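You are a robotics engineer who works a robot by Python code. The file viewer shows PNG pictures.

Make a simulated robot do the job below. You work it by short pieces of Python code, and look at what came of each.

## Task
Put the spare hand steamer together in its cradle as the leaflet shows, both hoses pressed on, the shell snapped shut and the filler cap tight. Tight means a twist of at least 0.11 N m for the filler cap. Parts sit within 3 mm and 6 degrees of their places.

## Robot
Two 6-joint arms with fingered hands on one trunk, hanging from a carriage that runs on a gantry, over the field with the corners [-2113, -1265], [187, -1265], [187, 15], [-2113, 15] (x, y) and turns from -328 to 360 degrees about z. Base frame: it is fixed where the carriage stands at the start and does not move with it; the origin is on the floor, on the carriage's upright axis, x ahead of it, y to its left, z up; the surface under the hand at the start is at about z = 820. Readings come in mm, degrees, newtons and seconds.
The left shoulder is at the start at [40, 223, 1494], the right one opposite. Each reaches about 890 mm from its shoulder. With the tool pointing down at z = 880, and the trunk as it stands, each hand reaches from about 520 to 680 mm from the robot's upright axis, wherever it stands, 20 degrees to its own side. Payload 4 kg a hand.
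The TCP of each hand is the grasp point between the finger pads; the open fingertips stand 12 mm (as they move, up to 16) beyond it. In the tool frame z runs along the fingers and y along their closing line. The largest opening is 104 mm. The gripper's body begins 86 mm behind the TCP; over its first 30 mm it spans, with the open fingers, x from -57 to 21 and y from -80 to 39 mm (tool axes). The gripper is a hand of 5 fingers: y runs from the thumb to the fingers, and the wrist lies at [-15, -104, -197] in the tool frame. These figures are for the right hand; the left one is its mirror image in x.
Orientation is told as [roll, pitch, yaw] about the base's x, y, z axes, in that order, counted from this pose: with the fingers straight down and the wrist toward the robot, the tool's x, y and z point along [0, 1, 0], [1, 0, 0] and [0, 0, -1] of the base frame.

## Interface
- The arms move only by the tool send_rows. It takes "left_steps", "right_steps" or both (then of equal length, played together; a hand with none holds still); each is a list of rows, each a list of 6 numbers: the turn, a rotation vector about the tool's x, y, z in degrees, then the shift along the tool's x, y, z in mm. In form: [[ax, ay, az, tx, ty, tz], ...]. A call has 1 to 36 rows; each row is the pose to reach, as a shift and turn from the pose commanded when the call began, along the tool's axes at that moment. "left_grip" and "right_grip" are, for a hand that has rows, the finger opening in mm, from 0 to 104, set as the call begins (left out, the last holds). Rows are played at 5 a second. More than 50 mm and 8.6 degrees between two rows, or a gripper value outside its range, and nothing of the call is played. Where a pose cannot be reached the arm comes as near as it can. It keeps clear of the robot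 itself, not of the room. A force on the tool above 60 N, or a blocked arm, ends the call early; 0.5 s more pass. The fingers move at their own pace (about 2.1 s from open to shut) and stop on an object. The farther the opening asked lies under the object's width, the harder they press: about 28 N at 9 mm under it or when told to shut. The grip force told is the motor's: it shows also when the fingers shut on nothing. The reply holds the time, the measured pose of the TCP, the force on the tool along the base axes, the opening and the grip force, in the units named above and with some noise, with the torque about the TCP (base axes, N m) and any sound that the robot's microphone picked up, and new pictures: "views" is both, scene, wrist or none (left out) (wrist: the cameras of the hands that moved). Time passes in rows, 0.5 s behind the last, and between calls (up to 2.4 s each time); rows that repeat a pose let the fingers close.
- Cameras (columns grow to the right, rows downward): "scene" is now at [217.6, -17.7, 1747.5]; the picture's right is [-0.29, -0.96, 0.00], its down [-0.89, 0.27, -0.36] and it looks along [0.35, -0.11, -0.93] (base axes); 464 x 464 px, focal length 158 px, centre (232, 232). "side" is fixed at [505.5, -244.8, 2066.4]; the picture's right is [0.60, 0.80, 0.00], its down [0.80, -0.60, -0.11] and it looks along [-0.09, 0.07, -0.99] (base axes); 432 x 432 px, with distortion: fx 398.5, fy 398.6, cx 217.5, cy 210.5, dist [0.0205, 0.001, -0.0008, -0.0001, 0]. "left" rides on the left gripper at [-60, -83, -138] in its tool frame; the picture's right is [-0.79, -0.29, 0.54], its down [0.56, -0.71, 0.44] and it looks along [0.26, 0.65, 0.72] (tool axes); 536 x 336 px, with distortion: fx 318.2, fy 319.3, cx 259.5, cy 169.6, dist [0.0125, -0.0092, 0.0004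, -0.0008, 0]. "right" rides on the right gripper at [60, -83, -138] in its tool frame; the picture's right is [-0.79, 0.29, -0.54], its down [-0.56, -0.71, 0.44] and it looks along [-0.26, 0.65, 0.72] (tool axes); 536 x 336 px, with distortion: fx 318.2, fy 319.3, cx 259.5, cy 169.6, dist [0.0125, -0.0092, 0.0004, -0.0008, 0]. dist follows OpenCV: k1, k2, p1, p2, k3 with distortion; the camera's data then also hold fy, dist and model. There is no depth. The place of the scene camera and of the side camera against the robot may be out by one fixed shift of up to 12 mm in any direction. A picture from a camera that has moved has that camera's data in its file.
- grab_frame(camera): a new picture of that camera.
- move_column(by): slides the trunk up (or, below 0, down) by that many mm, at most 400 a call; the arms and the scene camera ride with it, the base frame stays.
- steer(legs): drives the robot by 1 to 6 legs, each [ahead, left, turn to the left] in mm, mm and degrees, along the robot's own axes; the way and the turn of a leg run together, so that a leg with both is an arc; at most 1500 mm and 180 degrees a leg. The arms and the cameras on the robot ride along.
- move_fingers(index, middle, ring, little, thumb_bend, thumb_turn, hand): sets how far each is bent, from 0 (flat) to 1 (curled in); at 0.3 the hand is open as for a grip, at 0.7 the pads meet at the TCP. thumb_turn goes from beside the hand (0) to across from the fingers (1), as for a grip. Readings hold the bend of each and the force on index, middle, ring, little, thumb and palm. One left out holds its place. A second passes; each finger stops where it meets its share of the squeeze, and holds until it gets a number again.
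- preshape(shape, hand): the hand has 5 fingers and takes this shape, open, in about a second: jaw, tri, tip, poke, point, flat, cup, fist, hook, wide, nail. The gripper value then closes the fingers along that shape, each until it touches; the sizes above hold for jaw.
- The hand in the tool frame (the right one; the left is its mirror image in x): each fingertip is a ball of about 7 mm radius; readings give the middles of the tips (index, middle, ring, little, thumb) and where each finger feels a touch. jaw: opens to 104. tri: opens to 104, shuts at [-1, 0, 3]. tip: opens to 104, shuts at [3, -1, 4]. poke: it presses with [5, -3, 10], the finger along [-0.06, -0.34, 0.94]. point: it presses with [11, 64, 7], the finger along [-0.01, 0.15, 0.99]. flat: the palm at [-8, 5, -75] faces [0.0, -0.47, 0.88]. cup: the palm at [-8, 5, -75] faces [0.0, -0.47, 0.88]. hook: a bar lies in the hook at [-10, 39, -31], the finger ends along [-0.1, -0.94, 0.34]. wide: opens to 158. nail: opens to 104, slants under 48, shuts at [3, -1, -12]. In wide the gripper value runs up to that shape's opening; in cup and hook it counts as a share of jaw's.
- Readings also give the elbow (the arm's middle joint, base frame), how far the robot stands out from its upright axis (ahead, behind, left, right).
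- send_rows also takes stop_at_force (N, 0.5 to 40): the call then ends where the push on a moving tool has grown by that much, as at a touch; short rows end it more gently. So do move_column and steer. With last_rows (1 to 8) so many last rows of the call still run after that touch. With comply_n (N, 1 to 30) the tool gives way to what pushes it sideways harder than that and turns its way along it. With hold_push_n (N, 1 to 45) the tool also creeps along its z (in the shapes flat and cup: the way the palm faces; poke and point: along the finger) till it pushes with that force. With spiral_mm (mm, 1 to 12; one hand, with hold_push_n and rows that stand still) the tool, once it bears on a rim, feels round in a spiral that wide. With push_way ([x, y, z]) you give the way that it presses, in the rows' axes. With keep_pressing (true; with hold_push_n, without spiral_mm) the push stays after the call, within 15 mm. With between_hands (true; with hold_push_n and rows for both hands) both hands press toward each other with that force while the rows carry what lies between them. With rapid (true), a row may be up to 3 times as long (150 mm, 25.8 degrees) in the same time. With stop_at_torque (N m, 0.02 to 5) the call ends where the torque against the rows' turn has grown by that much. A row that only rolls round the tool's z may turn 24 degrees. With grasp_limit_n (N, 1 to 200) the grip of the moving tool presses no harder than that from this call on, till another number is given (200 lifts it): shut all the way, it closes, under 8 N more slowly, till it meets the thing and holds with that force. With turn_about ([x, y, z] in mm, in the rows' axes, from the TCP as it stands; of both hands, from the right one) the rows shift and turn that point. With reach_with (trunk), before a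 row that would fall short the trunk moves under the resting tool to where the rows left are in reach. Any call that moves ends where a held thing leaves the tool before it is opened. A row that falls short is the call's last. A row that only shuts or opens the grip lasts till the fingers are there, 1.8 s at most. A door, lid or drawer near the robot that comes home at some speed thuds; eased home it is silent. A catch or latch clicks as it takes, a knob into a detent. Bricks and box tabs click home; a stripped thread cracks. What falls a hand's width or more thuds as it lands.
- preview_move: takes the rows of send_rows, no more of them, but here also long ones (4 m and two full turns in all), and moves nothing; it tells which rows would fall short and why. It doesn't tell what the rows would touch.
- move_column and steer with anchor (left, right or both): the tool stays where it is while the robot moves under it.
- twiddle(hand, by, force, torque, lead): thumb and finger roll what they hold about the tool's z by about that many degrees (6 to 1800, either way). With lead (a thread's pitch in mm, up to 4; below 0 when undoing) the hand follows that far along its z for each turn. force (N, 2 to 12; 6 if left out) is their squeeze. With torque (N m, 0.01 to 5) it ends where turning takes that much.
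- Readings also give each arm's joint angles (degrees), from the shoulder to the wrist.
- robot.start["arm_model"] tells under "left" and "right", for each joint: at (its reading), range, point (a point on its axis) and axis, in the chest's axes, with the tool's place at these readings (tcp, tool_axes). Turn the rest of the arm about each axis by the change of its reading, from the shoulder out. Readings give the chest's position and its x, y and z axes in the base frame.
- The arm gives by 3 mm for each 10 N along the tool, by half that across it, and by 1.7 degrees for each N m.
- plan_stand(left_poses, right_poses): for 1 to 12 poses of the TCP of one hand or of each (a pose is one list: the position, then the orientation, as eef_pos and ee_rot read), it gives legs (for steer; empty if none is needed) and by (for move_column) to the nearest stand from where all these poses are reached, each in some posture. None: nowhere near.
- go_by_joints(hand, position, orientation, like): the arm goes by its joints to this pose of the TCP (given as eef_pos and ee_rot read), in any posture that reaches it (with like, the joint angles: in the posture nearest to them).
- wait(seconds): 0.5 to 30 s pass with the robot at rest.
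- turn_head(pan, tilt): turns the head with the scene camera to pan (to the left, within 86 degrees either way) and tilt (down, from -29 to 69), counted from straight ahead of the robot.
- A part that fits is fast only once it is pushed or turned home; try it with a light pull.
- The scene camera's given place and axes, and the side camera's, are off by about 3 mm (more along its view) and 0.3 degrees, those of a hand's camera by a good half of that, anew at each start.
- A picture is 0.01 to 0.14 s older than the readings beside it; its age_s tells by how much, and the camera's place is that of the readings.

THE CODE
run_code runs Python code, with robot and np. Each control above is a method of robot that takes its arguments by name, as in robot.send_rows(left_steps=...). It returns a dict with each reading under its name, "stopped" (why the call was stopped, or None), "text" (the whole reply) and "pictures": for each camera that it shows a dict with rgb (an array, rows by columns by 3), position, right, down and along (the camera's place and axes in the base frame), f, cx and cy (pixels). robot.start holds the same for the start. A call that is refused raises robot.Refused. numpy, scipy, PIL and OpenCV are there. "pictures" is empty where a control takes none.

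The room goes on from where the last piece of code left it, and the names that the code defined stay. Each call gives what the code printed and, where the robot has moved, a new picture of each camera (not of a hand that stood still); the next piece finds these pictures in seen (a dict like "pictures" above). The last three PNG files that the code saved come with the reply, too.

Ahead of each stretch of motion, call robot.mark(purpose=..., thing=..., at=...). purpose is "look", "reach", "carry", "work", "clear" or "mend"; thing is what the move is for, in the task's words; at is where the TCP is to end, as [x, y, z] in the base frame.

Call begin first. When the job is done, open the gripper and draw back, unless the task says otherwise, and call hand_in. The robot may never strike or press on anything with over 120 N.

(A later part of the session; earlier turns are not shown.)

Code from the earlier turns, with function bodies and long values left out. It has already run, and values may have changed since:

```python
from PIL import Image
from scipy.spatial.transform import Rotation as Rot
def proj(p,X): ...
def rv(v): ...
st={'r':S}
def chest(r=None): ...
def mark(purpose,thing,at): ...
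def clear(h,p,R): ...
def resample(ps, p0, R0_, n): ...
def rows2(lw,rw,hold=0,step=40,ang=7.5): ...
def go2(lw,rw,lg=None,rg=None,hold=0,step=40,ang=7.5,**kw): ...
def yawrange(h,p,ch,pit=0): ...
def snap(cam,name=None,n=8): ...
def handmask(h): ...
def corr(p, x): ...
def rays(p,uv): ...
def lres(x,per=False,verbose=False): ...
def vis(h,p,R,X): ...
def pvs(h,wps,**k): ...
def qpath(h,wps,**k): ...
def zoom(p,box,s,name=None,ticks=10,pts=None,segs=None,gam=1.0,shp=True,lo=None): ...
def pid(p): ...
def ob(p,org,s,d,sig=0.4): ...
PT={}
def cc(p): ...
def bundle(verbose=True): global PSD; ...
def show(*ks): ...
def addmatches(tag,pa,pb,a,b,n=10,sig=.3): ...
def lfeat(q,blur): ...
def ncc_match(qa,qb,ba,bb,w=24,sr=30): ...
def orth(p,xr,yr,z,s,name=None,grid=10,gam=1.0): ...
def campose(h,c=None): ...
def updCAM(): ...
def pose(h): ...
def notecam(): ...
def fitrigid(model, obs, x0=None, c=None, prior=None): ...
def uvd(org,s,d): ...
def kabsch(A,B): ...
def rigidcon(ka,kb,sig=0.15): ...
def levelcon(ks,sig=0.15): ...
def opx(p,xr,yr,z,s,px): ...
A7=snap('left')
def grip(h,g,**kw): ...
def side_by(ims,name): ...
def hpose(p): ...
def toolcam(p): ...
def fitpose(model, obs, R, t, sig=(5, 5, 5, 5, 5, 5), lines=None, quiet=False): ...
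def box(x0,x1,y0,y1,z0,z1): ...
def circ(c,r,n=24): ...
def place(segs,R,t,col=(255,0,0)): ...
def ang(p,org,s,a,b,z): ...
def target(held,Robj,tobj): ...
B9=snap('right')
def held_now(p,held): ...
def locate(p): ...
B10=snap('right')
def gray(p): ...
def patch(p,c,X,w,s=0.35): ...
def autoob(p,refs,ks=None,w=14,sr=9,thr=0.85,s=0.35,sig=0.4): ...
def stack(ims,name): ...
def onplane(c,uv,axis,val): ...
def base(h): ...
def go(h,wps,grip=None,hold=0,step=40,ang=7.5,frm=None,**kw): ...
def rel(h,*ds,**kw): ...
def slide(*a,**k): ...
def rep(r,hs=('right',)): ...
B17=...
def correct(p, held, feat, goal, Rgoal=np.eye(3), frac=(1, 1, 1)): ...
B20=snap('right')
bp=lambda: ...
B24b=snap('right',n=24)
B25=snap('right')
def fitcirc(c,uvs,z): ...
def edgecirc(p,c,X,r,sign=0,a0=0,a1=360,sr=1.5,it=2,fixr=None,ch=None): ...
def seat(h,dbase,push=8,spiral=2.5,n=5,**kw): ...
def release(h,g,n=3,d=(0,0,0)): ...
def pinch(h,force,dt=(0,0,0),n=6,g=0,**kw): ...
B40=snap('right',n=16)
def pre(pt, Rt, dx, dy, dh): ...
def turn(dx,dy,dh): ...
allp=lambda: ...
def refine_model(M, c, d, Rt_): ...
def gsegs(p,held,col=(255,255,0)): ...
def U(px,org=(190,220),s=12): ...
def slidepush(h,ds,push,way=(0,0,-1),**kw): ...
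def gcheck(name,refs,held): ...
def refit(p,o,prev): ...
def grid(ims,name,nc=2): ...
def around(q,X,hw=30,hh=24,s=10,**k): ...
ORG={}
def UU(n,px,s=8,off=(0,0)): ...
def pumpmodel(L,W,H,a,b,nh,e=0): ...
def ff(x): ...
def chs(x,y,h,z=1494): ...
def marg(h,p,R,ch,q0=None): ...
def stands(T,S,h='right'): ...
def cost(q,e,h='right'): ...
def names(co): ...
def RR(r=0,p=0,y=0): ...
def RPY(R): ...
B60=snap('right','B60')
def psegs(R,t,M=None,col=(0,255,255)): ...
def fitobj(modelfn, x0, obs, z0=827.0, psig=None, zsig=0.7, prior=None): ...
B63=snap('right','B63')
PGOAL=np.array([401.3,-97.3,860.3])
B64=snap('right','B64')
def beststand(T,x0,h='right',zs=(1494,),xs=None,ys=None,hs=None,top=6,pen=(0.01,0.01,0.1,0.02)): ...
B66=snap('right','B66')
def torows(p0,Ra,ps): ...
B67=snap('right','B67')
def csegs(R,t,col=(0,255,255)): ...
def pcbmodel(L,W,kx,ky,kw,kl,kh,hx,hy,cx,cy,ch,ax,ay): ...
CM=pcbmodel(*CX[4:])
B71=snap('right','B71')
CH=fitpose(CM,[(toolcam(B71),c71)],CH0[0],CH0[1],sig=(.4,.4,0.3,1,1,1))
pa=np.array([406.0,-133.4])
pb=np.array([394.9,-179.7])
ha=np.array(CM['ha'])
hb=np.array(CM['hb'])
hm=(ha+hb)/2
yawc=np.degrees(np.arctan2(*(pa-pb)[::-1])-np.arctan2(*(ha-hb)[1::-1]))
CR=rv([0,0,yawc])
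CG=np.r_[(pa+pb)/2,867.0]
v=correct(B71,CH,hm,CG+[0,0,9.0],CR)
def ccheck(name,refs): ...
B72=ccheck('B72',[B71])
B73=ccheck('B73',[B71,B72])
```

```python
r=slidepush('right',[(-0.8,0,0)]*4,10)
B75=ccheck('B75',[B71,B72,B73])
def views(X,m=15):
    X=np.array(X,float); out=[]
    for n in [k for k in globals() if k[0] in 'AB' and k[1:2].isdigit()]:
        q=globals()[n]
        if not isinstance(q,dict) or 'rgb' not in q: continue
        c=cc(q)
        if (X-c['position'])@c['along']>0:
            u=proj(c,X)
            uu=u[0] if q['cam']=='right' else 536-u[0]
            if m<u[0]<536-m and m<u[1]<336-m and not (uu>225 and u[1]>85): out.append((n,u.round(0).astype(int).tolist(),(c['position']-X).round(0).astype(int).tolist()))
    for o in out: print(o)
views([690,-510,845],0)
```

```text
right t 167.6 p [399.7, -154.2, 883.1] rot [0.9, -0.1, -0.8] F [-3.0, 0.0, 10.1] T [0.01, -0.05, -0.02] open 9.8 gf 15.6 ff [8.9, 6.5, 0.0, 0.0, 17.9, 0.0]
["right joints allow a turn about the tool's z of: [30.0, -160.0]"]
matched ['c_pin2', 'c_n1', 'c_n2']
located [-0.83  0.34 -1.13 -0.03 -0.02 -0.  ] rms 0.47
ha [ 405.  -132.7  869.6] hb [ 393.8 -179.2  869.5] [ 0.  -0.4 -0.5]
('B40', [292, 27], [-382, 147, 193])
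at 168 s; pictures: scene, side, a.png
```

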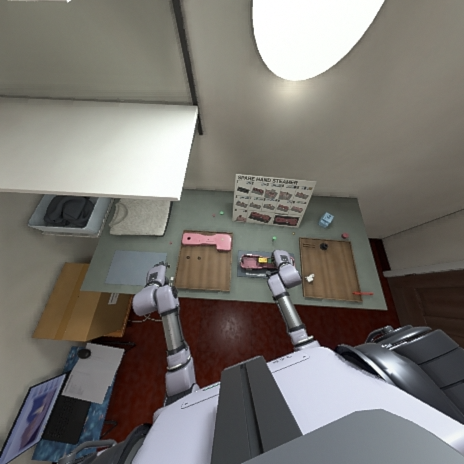

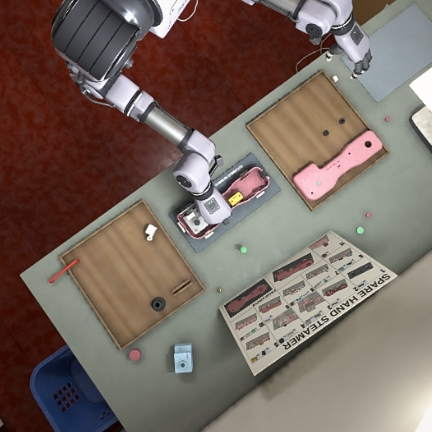

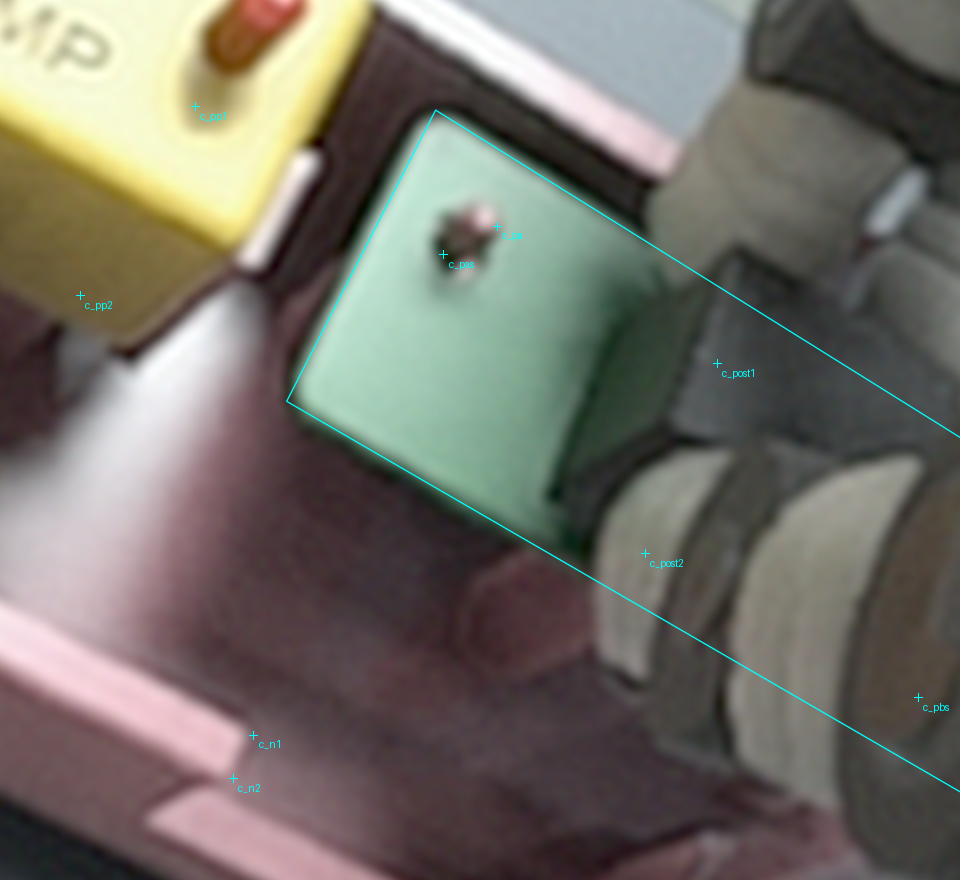

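```python
im,ORG['B40']=around(B40,[690,-510,845],hw=50,hh=40,s=9,gam=0.8); im.save('a.png'); print(ORG['B40'])
S2=snap('side','S2',n=16)
orth(S2,(630,760),(-580,-440),860,6,'b.png',grid=10)
ims=[orth(q,(355,430),(-90,25),862,4.5,grid=10) for q in (A7,B66,B60,B67)]
grid(ims,'c.png')
```

```text
(np.int64(242), np.int64(-13))
at 168 s; pictures: a.png, b.png, c.png
```

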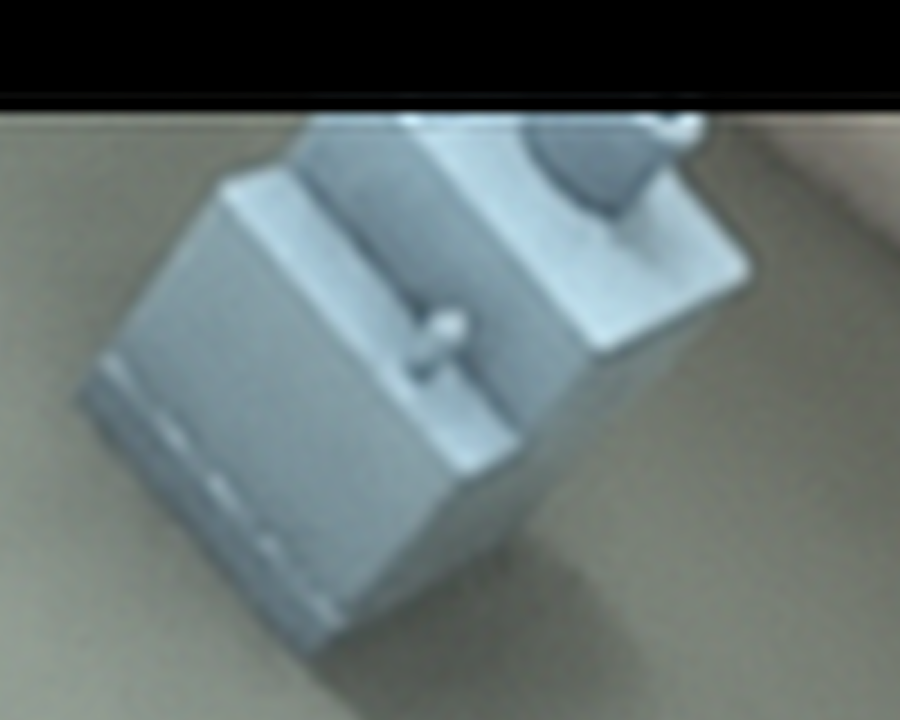

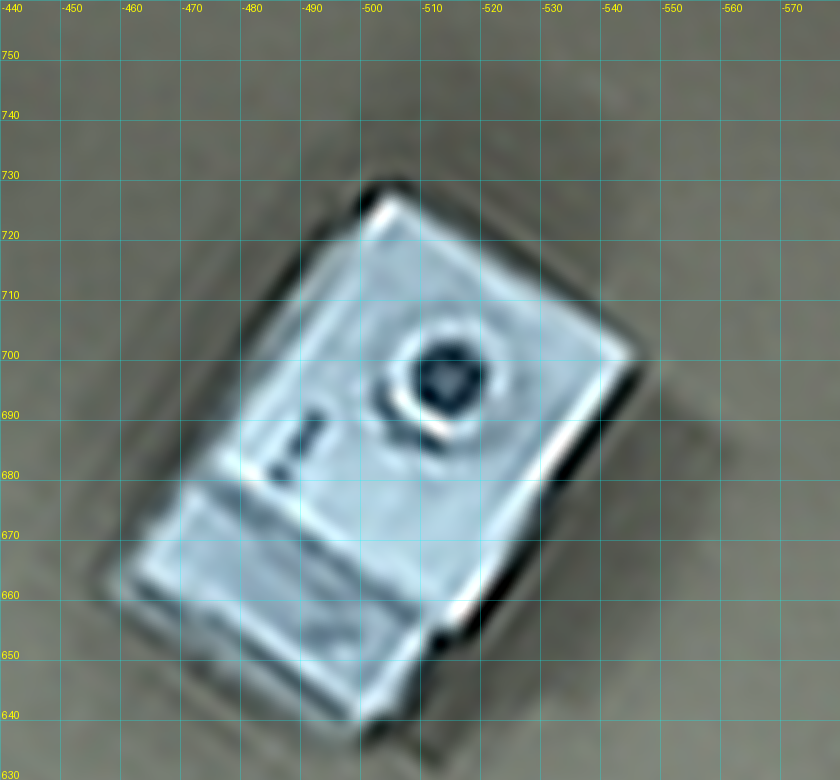

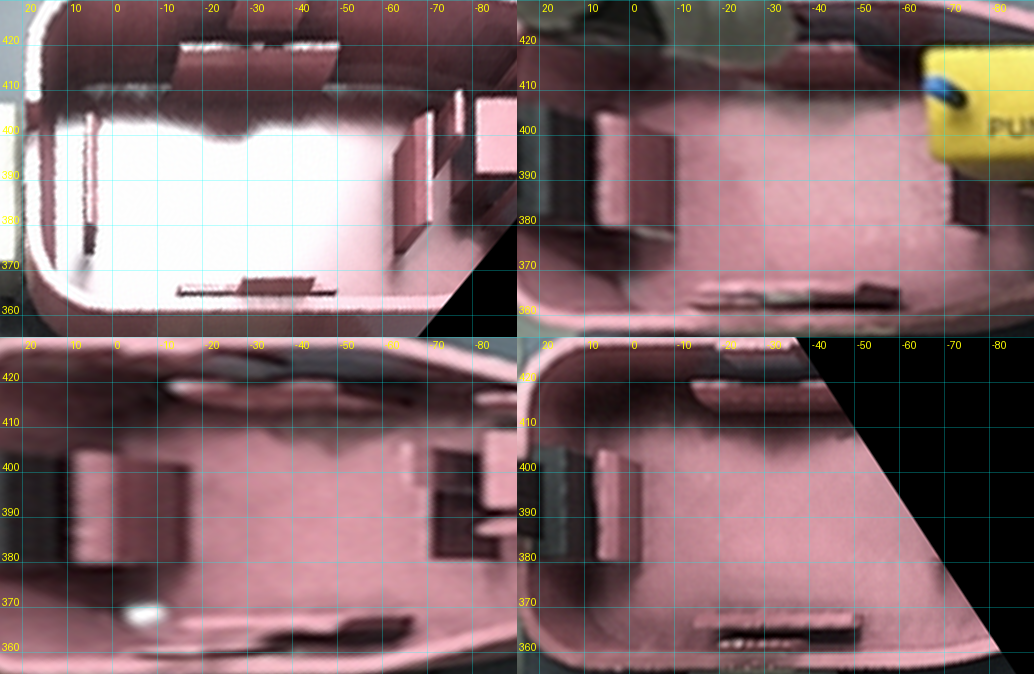

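```python
def tankmodel(L,W,H,H2,Ls,nx,ny,nh,ky,kh):
    return {'bHN':[-W/2,-L/2,0],'bHF':[W/2,-L/2,0],'bTF':[W/2,L/2,0],'bTN':[-W/2,L/2,0],'sHN':[-W/2,-L/2,H2],'sHF':[W/2,-L/2,H2],'sN':[-W/2,-L/2+Ls,H2],'sF':[W/2,-L/2+Ls,H2],
     'uHN':[-W/2,-L/2+Ls,H],'uHF':[W/2,-L/2+Ls,H],'uTF':[W/2,L/2,H],'uTN':[-W/2,L/2,H],'n0':[nx,ny,H2],'n1':[nx,ny,H2+nh],'k1':[0,ky,H+kh],'k0':[0,ky,H]}
k40={k:UU('B40',v,9) for k,v in {'sHN':(218,188),'sHF':(463,476),'sN':(288,166),'sF':(522,440),'uHF':(598,350),'uTF':(754,270),'bHN':(73,402),'bHF':(310,660),'n0':(424,365),'n1':(450,325)}.items()}
ks={k:proj(cc(S2),np.array([*v,860.])) for k,v in {'uTN':(728.5,-503),'uTF':(701,-546.5),'uHF':(654,-516),'uHN':(683,-475),'k1':(697,-514.5),'sHF':(638.5,-499.5),'sHN':(665,-461.5)}.items()}
KX=fitobj(tankmodel,[682,-502,-122,821,70,48,55,38,16,9,-27,8,12,12],[(B40,k40),(S2,ks)],z0=821.5,prior=[10]*10)
KM=tankmodel(*KX[4:])
T3={'pick':([685,-508,872],-122),'place':([392.6,-25,900],0)}
T4={'pick':([685,-508,872],-32),'place':([392.6,-25,900],90)}
for k,(p,y) in {**{'pickW':T3['pick'],'pickL':T4['pick']}}.items():
    print(k); beststand({k:(p,y)},(17,2,20.8,1494),xs=(17,90,170),ys=(2,-100,-200),hs=(0,20),top=3)
for k,(p,y) in {**{'placeW':T3['place'],'placeL':T4['place']}}.items():
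    print(k); beststand({k:(p,y)},(17,2,20.8,1494),xs=(-60,17,90,170),ys=(8,),hs=(10,20,30,40),top=3)
```

```text
x [ 684.8  -502.28 -122.62  821.71   72.65   47.51   52.16   35.86   18.14    8.21  -25.32    6.39   12.45   12.91] +- [1.9 1.3 0.5 0.7 1.2 0.5 0.8 0.6 0.8 0.5 1.4 0.8 2.5 7.9] rms px 0.33 max 0.8
cam shifts [[-0.2, 0.3, 0.1, -0.1, -0.1, 0.0], [0.1, 0.2, -0.0, -0.1, 0.0, -0.0]]
pickW
2.6 (170, -100, 20, 1494) [17, 21, 46, -7, -90, 133]
3.6 (170, -200, 20, 1494) [18, 11, 50, -14, -96, 138]
7.3 (170, 2, 20, 1494) [24, 28, 26, -4, -75, 126]
pickL
0.8 (90, 2, 20, 1494) [6, 35, 45, 10, -29, 47]
1.6 (170, 2, 20, 1494) [-15, 38, 65, 5, -31, 65]
1.8 (90, -100, 20, 1494) [3, 27, 60, -5, -40, 59]
placeW
2.8 (-60, 8, 40, 1494) [-23, -3, 100, -32, -51, 53]
15.7 (-60, 8, 30, 1494) [-16, -11, 95, -34, -48, 40]
24.9 (17, 8, 40, 1494) [-32, -13, 104, -42, -45, 54]
placeL
0.1 (17, 8, 20, 1494) [-10, -2, 103, 33, -80, -73]
0.9 (-60, 8, 20, 1494) [2, 2, 90, 37, -80, -72]
1.0 (17, 8, 30, 1494) [-19, 8, 109, 40, -71, -63]
at 168 s; pictures: none, as the robot has not moved
```

```python
T5={'pick':([689,-510,872],-32.6),'over':([689,-510,905],-32.6),'place':([392.6,-24,900],90),'high':([392.6,-24,945],90)}
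beststand(T5,(17,2,20.8,1494),xs=(60,80,100,120),ys=(8,),hs=(20,24,28,33),top=5)
```

```text
1.1 (80, 8, 24, 1494) [5, 38, 41, 14, -26, 49] [-3, 42, 54, 15, -33, 54] [-22, -4, 112, 31, -76, -72] [-23, -5, 121, 30, -83, -68]
1.4 (80, 8, 28, 1494) [-3, 41, 44, 16, -25, 56] [-11, 45, 56, 17, -31, 62] [-26, 0, 114, 34, -72, -68] [-27, 0, 123, 33, -79, -64]
1.6 (100, 8, 28, 1494) [-9, 41, 50, 13, -26, 62] [-17, 46, 61, 14, -31, 68] [-28, -2, 116, 32, -72, -69] [-30, -3, 125, 31, -79, -66]
1.8 (60, 8, 33, 1494) [-5, 43, 39, 21, -22, 56] [-15, 48, 52, 20, -27, 66] [-27, 7, 115, 38, -67, -62] [-29, 8, 123, 37, -72, -56]
1.9 (60, 8, 28, 1494) [5, 40, 35, 18, -23, 48] [-4, 44, 50, 19, -31, 56] [-23, 2, 112, 35, -73, -67] [-24, 2, 121, 34, -79, -62]
at 168 s; pictures: none, as the robot has not moved
```

```python
mark('clear','circuit board',[402,-165,945])
p_,R_=pose('right')
r=go('right',[(p_+[-0.5,0,2],R_),(p_+[-0.5,0,3.5],R_),(p_+[-0.5,0,4.5],R_),(p_+[0,0,28],R_,14),(np.array([402,-170,945.]),RR(0,0,-6))],grip=20,grasp_limit_n=200)
B76=snap('right','B76'); autoob(B76,[B71,B72,B9,B10,B24b,B25])
Rq=CR; tq=CG+[0,0,2]-CR@hm
zoom(cc(B76),(90,170,290,336),5,'a.png',gam=0.7,segs=csegs(Rq,tq)+psegs(np.eye(3),PGOAL))
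mark('reach','water tank',[689,-510,872])
c_=chest()[0]; r=turn(80-c_[0],8-c_[1],26-st['r']['robot x, y, heading'][2])
```

```text
right t 169.4 p [402.5, -169.1, 941.7] rot [0.3, 0.4, -6.1] F [0.4, -0.4, -0.1] T [-0.01, 0.01, -0.04] open 20.8 gf 0.0 ff [0.2, 0.0, 0.0, 0.0, 0.0, 0.1]
matched ['c_n1']
right t 170.7 p [479.2, -126.3, 943.2] rot [0.0, 0.4, -0.8] F [0.9, 0.7, 0.7] T [-0.04, 0.03, -0.01] open 20.8 gf 0.1 ff [0.0, 0.0, 0.0, 0.0, 0.0, 0.1]
left t 170.7 p [311.6, 403.5, 955.1] rot [-0.3, -0.3, 25.9] F [0.5, -1.0, -0.1] T [-0.01, 0.0, 0.02] open 69.8 gf 0.1 ff [0.0, 0.0, 0.1, 0.0, 0.0, 0.1]
[79.9, 11.7, 25.7] [79.8, 10.7, 1492.9]
at 171 s; pictures: scene, right, left, side, a.png
```

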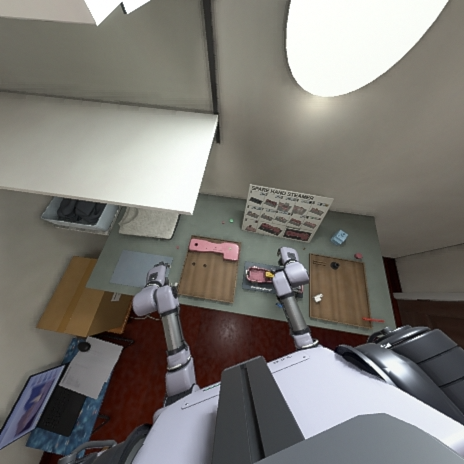

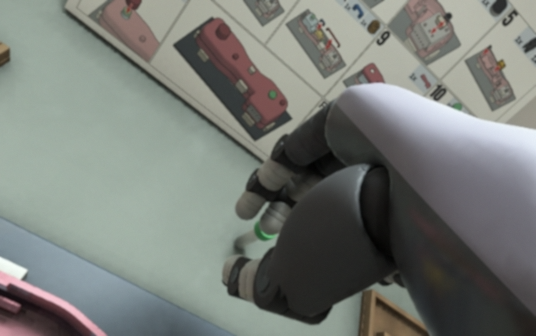

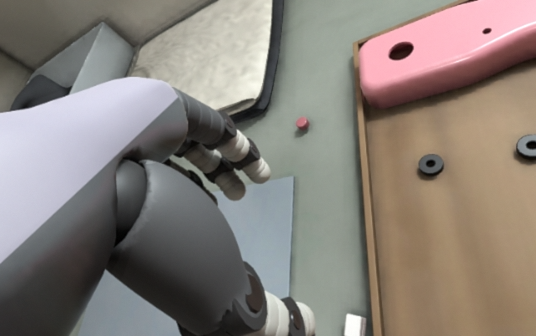

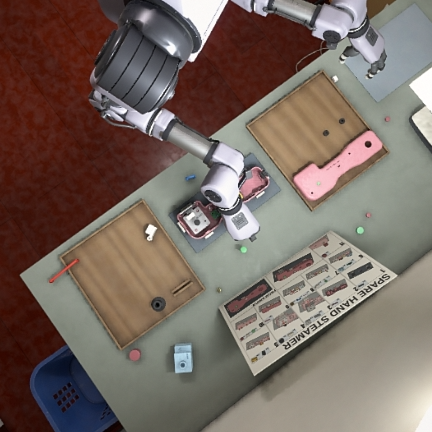

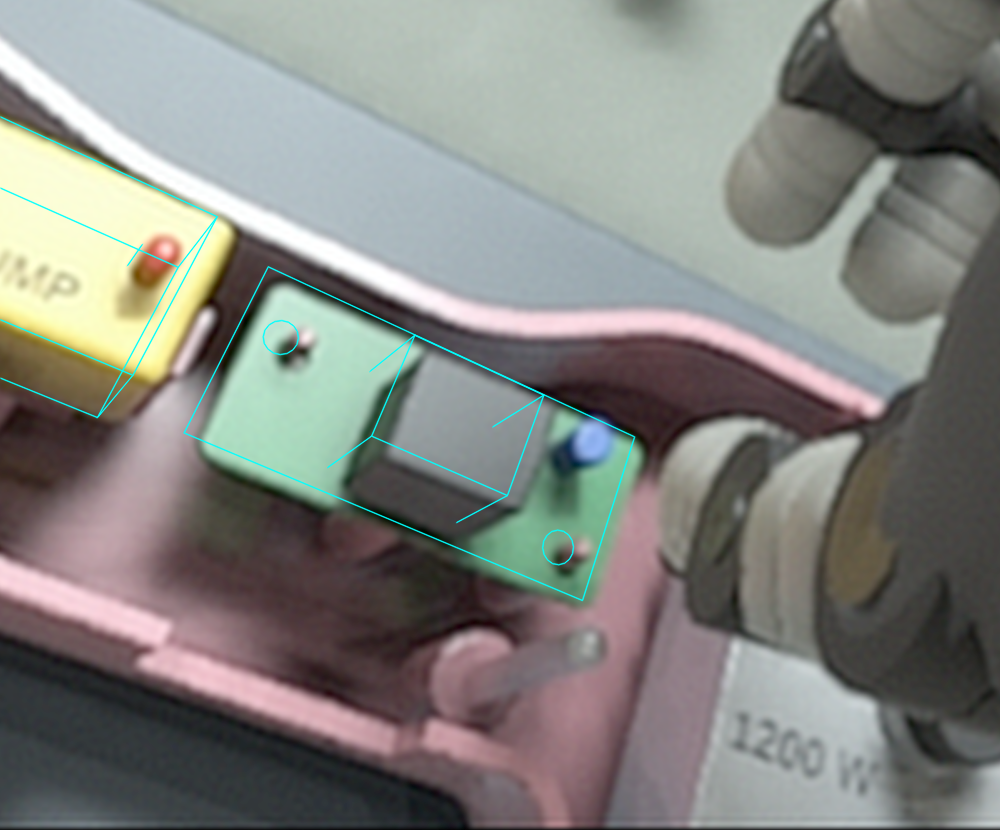

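```python
A12=snap('left','A12'); B77=snap('right','B77')
Rk=rv([0,0,KX[2]]); tk=np.array([KX[0],KX[1],KX[3]])
kc=tk+Rk@np.array([0,KX[8]/2,KX[6]]); print(kc)
Rp=RR(0,0,KX[2]+90)
wp=[(np.array([560,-350,945.]),RR(0,0,-18)),(np.array([kc[0]-8,kc[1]+8,925.]),Rp),(np.array([kc[0],kc[1],905.]),Rp)]
print(pvs('right',wp))
r=go('right',wp,grip=76,hold=1)
B78=snap('right','B78')
def ksegs(R,t,col=(0,255,255)):
    f=lambda ks:[R@np.array(KM[k],float)+t for k in ks]
    return [(f(k),col) for k in (['bHN','bHF','bTF','bTN','bHN'],['bHN','sHN','sN','uHN','uTN','bTN'],['bHF','sHF','sF','uHF','uTF','bTF'],['sHN','sHF'],['sN','sF'],['uHN','uHF'],['uTN','uTF'],['n0','n1'],['k0','k1'])]
im,ORG['B78']=around(B78,tk+[0,0,35],hw=90,hh=80,s=6,gam=0.8,segs=ksegs(Rk,tk)); im.save('a.png'); print(ORG['B78'])
im,_=around(B78,tk+[0,0,35],hw=90,hh=80,s=6,gam=0.8); im.save('b.png')
```

```text
[ 692.44 -507.17  873.87]
every row is in reach
right t 173.7 p [691.5, -509.7, 904.6] rot [-0.2, 0.1, -32.3] F [1.1, 0.6, 0.2] T [-0.01, -0.02, 0.04] open 75.3 gf 0.0 ff [0.0, 0.1, 0.1, 0.0, 0.1, 0.1]
(np.int64(109), np.int64(192))
at 174 s; pictures: scene, right, side, a.png, b.png
```

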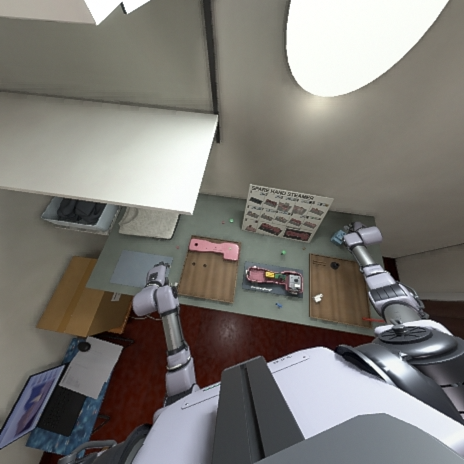

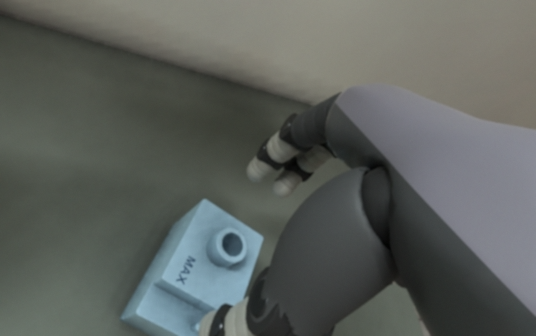

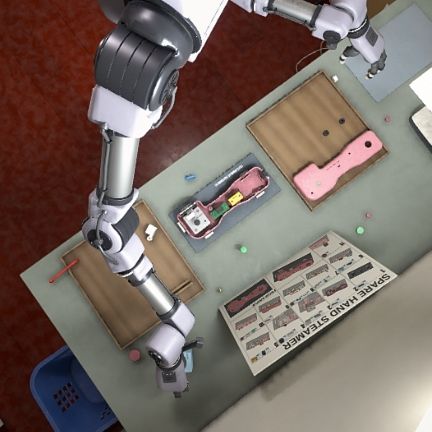

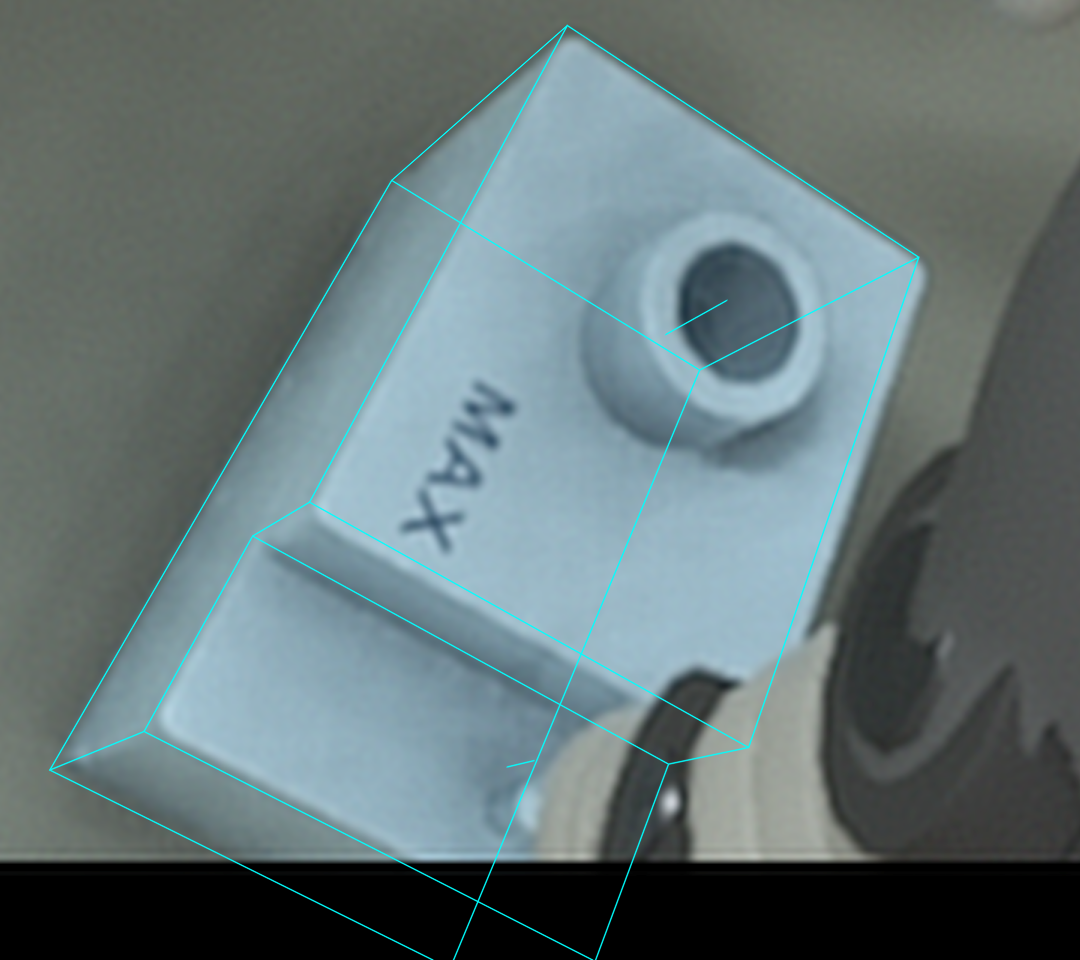

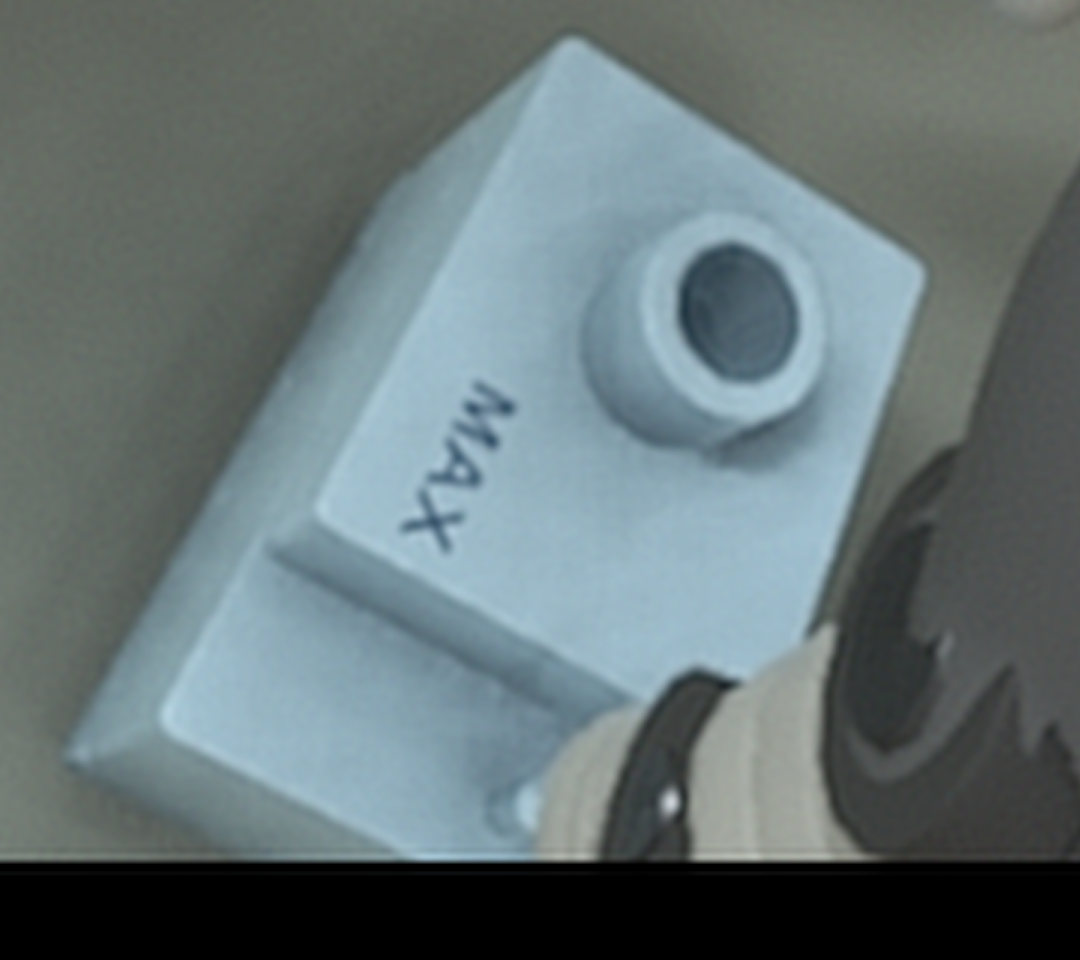

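```python
k78={k:UU('B78',v,6) for k,v in {'uTN':(568,28),'uTF':(932,268),'uHN':(310,514),'sN':(263,547),'sHN':(153,727),'bHN':(58,765),'bTN':(398,180),'k1':(736,314),'k0':(671,349),'n0':(512,810)}.items()}
KX=fitobj(tankmodel,KX,[(B40,k40),(S2,ks),(B78,k78)],z0=821.5,prior=[10]*10)
KM=tankmodel(*KX[4:])
Rk,tk=fitpose(KM,[(cc(B78),k78)],rv([0,0,KX[2]]),np.array([KX[0],KX[1],KX[3]]),sig=(5,5,.4,.1,.1,5))
kc=tk+Rk@np.array([0,KX[8]/2,KX[6]]); yk=Rot.from_matrix(Rk).as_euler('xyz',degrees=True)[2]; print(kc,yk,hpose(B78)[0],pose('right')[0])
```

```text
x [ 684.43 -502.7  -122.76  821.95   71.94   48.21   51.98   36.16   16.89    9.06  -28.49    7.47   11.23   13.48] +- [0.8 0.8 0.2 0.7 0.4 0.3 0.5 0.5 0.3 0.3 0.3 0.6 0.3 0.6] rms px 0.43 max 1.2
cam shifts [[-0.0, 0.5, -0.0, -0.1, -0.1, 0.1], [0.0, 0.2, -0.0, -0.1, 0.0, -0.0], [-0.4, -0.1, 0.3, -0.0, -0.1, -0.0]]
fit [-0.14 -0.49  0.28 -0.03 -0.05 -0.05] +- [0.12 0.16 0.31 0.09 0.1  0.15] res px [ 0.9  0.3 -0.4 -0.3  0.3 -0.2 -1.1 -0.3  0.3  0.1  0.1  0.3 -0.1  0.5 -0.  -0.  -0.1  0.  -0.2 -0.2]
[ 691.35 -507.74  874.22] -122.80782216159292 [ 692.67 -509.17  905.61] [ 692.09 -509.44  905.1 ]
at 174 s; pictures: none, as the robot has not moved
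```

```python
Rp=RR(0,0,yk+90); tp=np.array([kc[0],kc[1],kc[2]-3.2])+2.0*Rp[:,0]
r=go('right',[(tp+[0,0,14],Rp),(tp,Rp)],grip=68,hold=1,step=18,stop_at_force=5)
B79=snap('right','B79')
im,ORG['B79']=around(B79,tk+[0,0,38],hw=95,hh=80,s=5,gam=0.8,segs=ksegs(Rk,tk)); im.save('a.png'); print(tp,hpose(B79)[0])
```

```text
right t 175.5 p [691.2, -504.2, 867.8] rot [-0.2, 0.1, -32.8] F [0.3, 0.3, 0.2] T [-0.01, 0.04, 0.04] open 68.2 gf 0.0 ff [0.0, 0.1, 0.1, 0.0, 0.0, 0.0]
[ 692.43 -506.05  871.02] [ 692.05 -504.24  869.89]
at 176 s; pictures: scene, right, side, a.png
```

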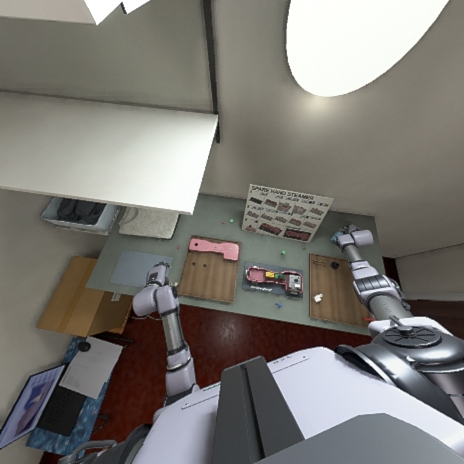

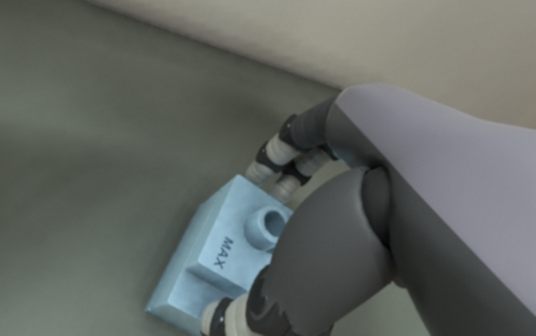

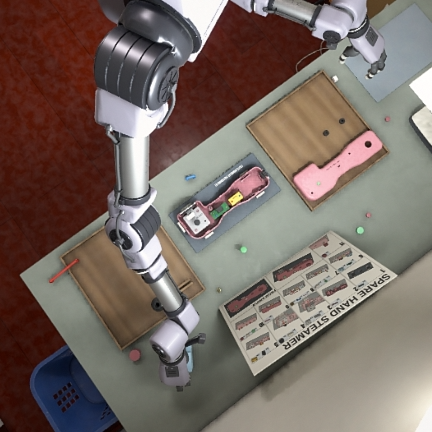

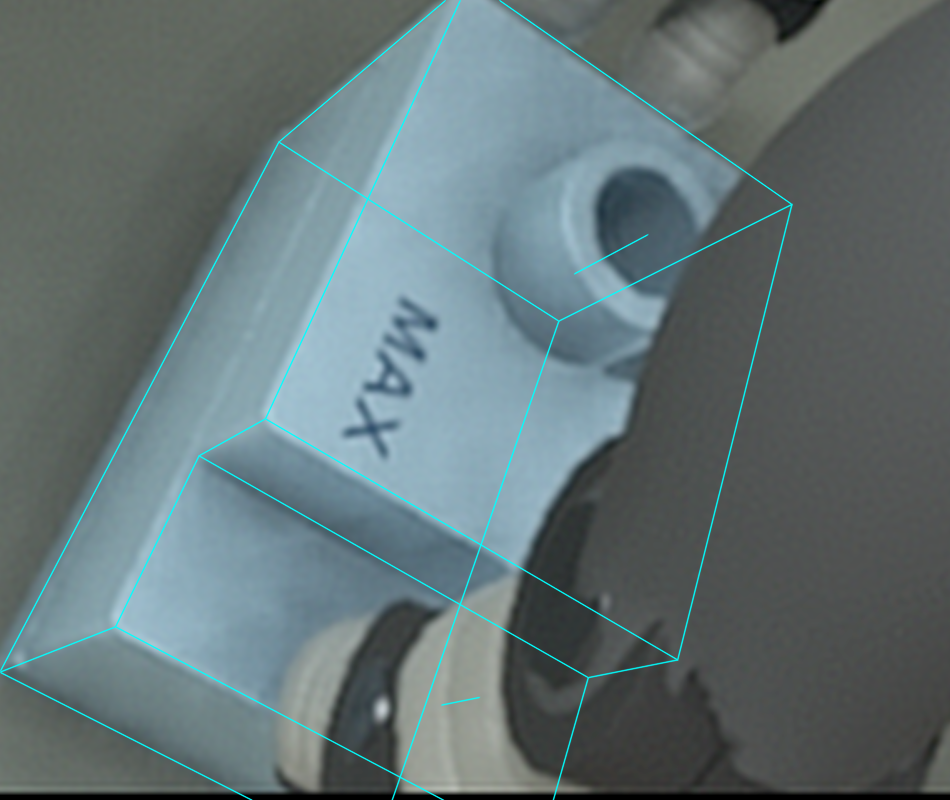

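```python
r=pinch('right',25,dt=(-1.0,1.3,-1.8),n=5)
print(r['right_touch'])
B80=snap('right','B80')
im,ORG['B80']=around(B80,tk+[0,0,42],hw=95,hh=85,s=5,gam=0.8); im.save('a.png'); print(ORG['B80'],hpose(B80)[0])
```

```text
right t 177.0 p [692.7, -506.5, 868.7] rot [-0.2, 0.1, -32.8] F [0.1, 0.4, -0.1] T [0.01, -0.03, -0.05] open 47.5 gf 24.8 ff [11.3, 10.3, 0.0, 0.1, 21.5, 0.1]
  tips [[8.4, 30.5, 4.4], [-9.8, 32.2, 2.8], [-26.2, -7.3, -57.5], [-42.6, -9.9, -64.6], [-0.1, -31.4, 3.1]]
[[7.7, 27.8, 4.4], [-10.1, 27.5, 2.6], None, None, [0.2, -27.0, 2.6]]
(np.int64(142), np.int64(176)) [ 694.46 -507.39  871.55]
at 177 s; pictures: scene, right, side, a.png
```

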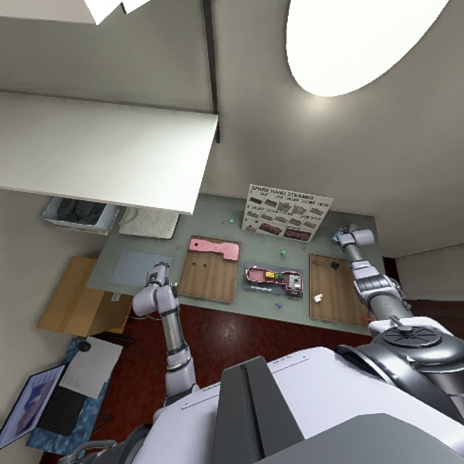

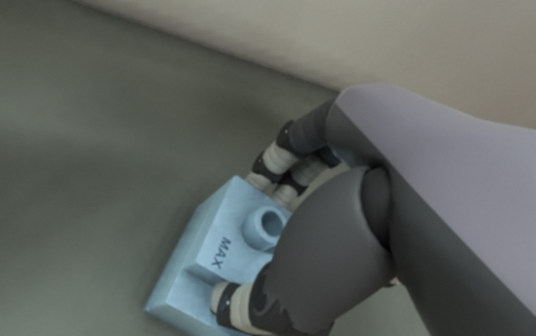

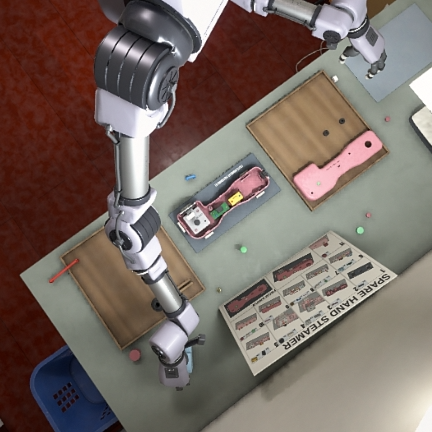

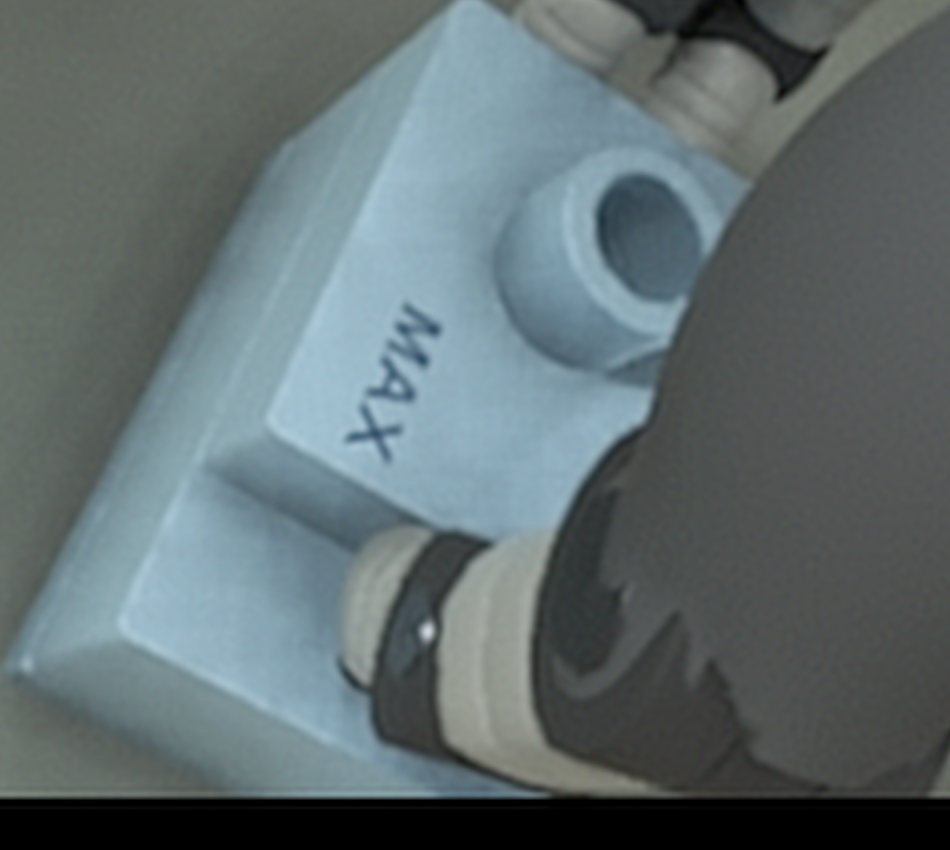

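```python
mark('carry','water tank',[391,-23.5,898])
p_,R_=pose('right')
wp=[(p_+[0,0,35],R_),(np.array([590,-410,960.]),RR(0,0,0)),(np.array([415,-70,962.]),RR(0,0,82)),(np.array([391,-24,950.]),RR(0,0,90)),(np.array([391,-24,924.]),RR(0,0,90),14)]
print(pvs('right',wp))
r=go('right',wp,hold=1)
B81=snap('right','B81')
autoob(B81,[B63,B64,B66,B67,B17,B20])
zoom(cc(B81),(60,120,330,336),4,'a.png',gam=0.7,pts={k:PT[k] for k in PT if k.startswith(('c_','cr'))})
zoom(B81,(142,166,332,336),5,'b.png',gam=0.8)
```

```text
every row is in reach
STOPPED: stopped in row 9 (right hand): the held thing left the tool; the commanded pose is now the measured one
right t 179.1 p [582.5, -387.0, 960.3] rot [-0.2, -0.3, 5.1] F [-0.1, -0.1, -0.2] T [0.0, -0.05, -0.04] open 13.5 gf 24.7 ff [0.1, 0.0, 0.1, 0.0, 0.0, 0.0]
Traceback (most recent call last):
  File "code158", line 7, in <module>
    autoob(B81,[B63,B64,B66,B67,B17,B20])
    ~~~~~~^^^^^^^^^^^^^^^^^^^^^^^^^^^^^^^
  File "code40", line 17, in autoob
    if (q['id'],k) not in OBS: continue
        ~^^^^^^
KeyError: 'id'
at 179 s; pictures: scene, right, side
```

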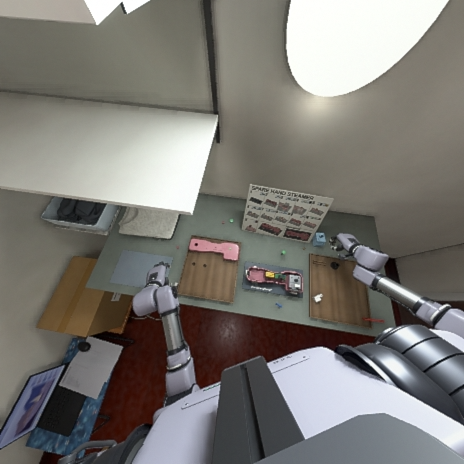

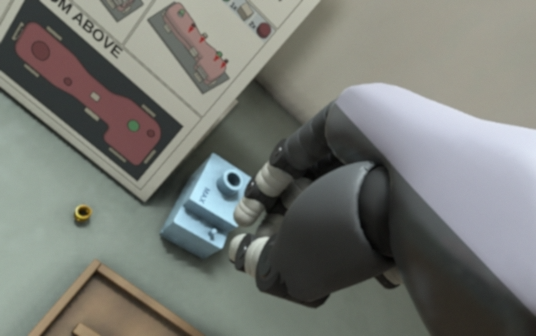

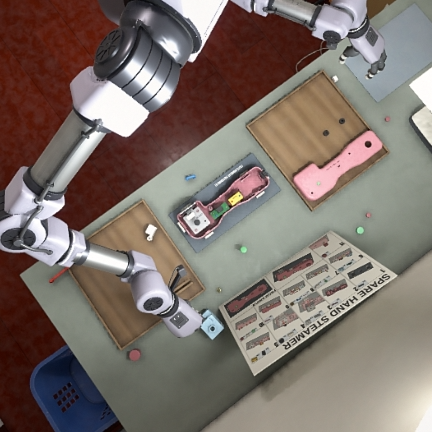

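```python
print(r['text'])
S3=snap('side','S3',n=16)
side_by([orth(S2,(540,780),(-600,-260),830,2.2,grid=20),orth(S3,(540,780),(-600,-260),830,2.2,grid=20)],'a.png')
zoom(B81,(140,130,290,280),6,'b.png',gam=0.9)
d_=np.abs(S3['rgb'].astype(float)-S2['rgb'].astype(float)).sum(2); Image.fromarray(np.clip(d_*2,0,255).astype(np.uint8)).resize((864,864)).save('c.png')
```

```text
time_s: 179.1
left_eef_pos: [311.5, 403.7, 955.1]
left_ee_rot: [-0.2, -0.3, 25.9]
left_contact_force: [0.9, 1.1, 0.5]
left_torque: [0.03, -0.03, 0.01]
left_opening: 69.8
left_grasp_force: 0.1
left_shape: jaw
left_bend: [0.43, 0.43, 0.43, 0.44, 0.43, 0.99]
left_finger forces: [0.0, 0.0, 0.1, 0.0, 0.0, 0.0]
left_fingertips: [[-9.1, 41.7, 3.0], [10.1, 42.2, 4.0], [30.1, 41.8, 0.0], [51.0, 39.1, -11.9], [0.5, -42.7, 3.0]]
left_joint angles: [-17.7, -3.7, 0.0, 112.6, -2.4, -57.7, -1.5]
left_elbow: [-37.8, 177.9, 1156.9]
right_eef_pos: [582.5, -387.0, 960.3]
right_ee_rot: [-0.2, -0.3, 5.1]
right_contact_force: [-0.1, -0.1, -0.2]
right_torque: [0.0, -0.05, -0.04]
right_opening: 13.5
right_grasp_force: 24.7
right_shape: tri
right_bend: [0.7, 0.72, 1.0, 1.0, 0.67, 1.0]
right_finger forces: [0.1, 0.0, 0.1, 0.0, 0.0, 0.0]
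right_fingertips: [[5.9, 10.2, 2.2], [-9.8, 3.3, -2.3], [-26.8, -3.9, -64.9], [-42.5, -5.9, -70.8], [1.8, 3.5, -5.6]]
right_joint angles: [-48.0, 59.2, 0.0, 94.5, -2.6, -18.6, 77.7]
right_elbow: [242.4, -488.7, 1352.0]
right joints allow a turn about the tool's z of: [140.0, -10.0]
trunk travel left (down, up): [-667.0, 133.0]
robot x, y, heading: [80.3, 11.7, 25.7]
stands out: [449.0, 149.0, 316.0, 643.0]
chest position: [79.9, 10.8, 1492.9]
chest axes: [[0.9007, 0.4344, -0.0001], [-0.4344, 0.9007, 0.0003], [0.0002, -0.0003, 1.0]]
head pan, tilt: [-17.1, 68.8]
stopped in row 9 (right hand): the held thing left the tool; the commanded pose is now the measured one
at 179 s; pictures: a.png, b.png, c.png
```

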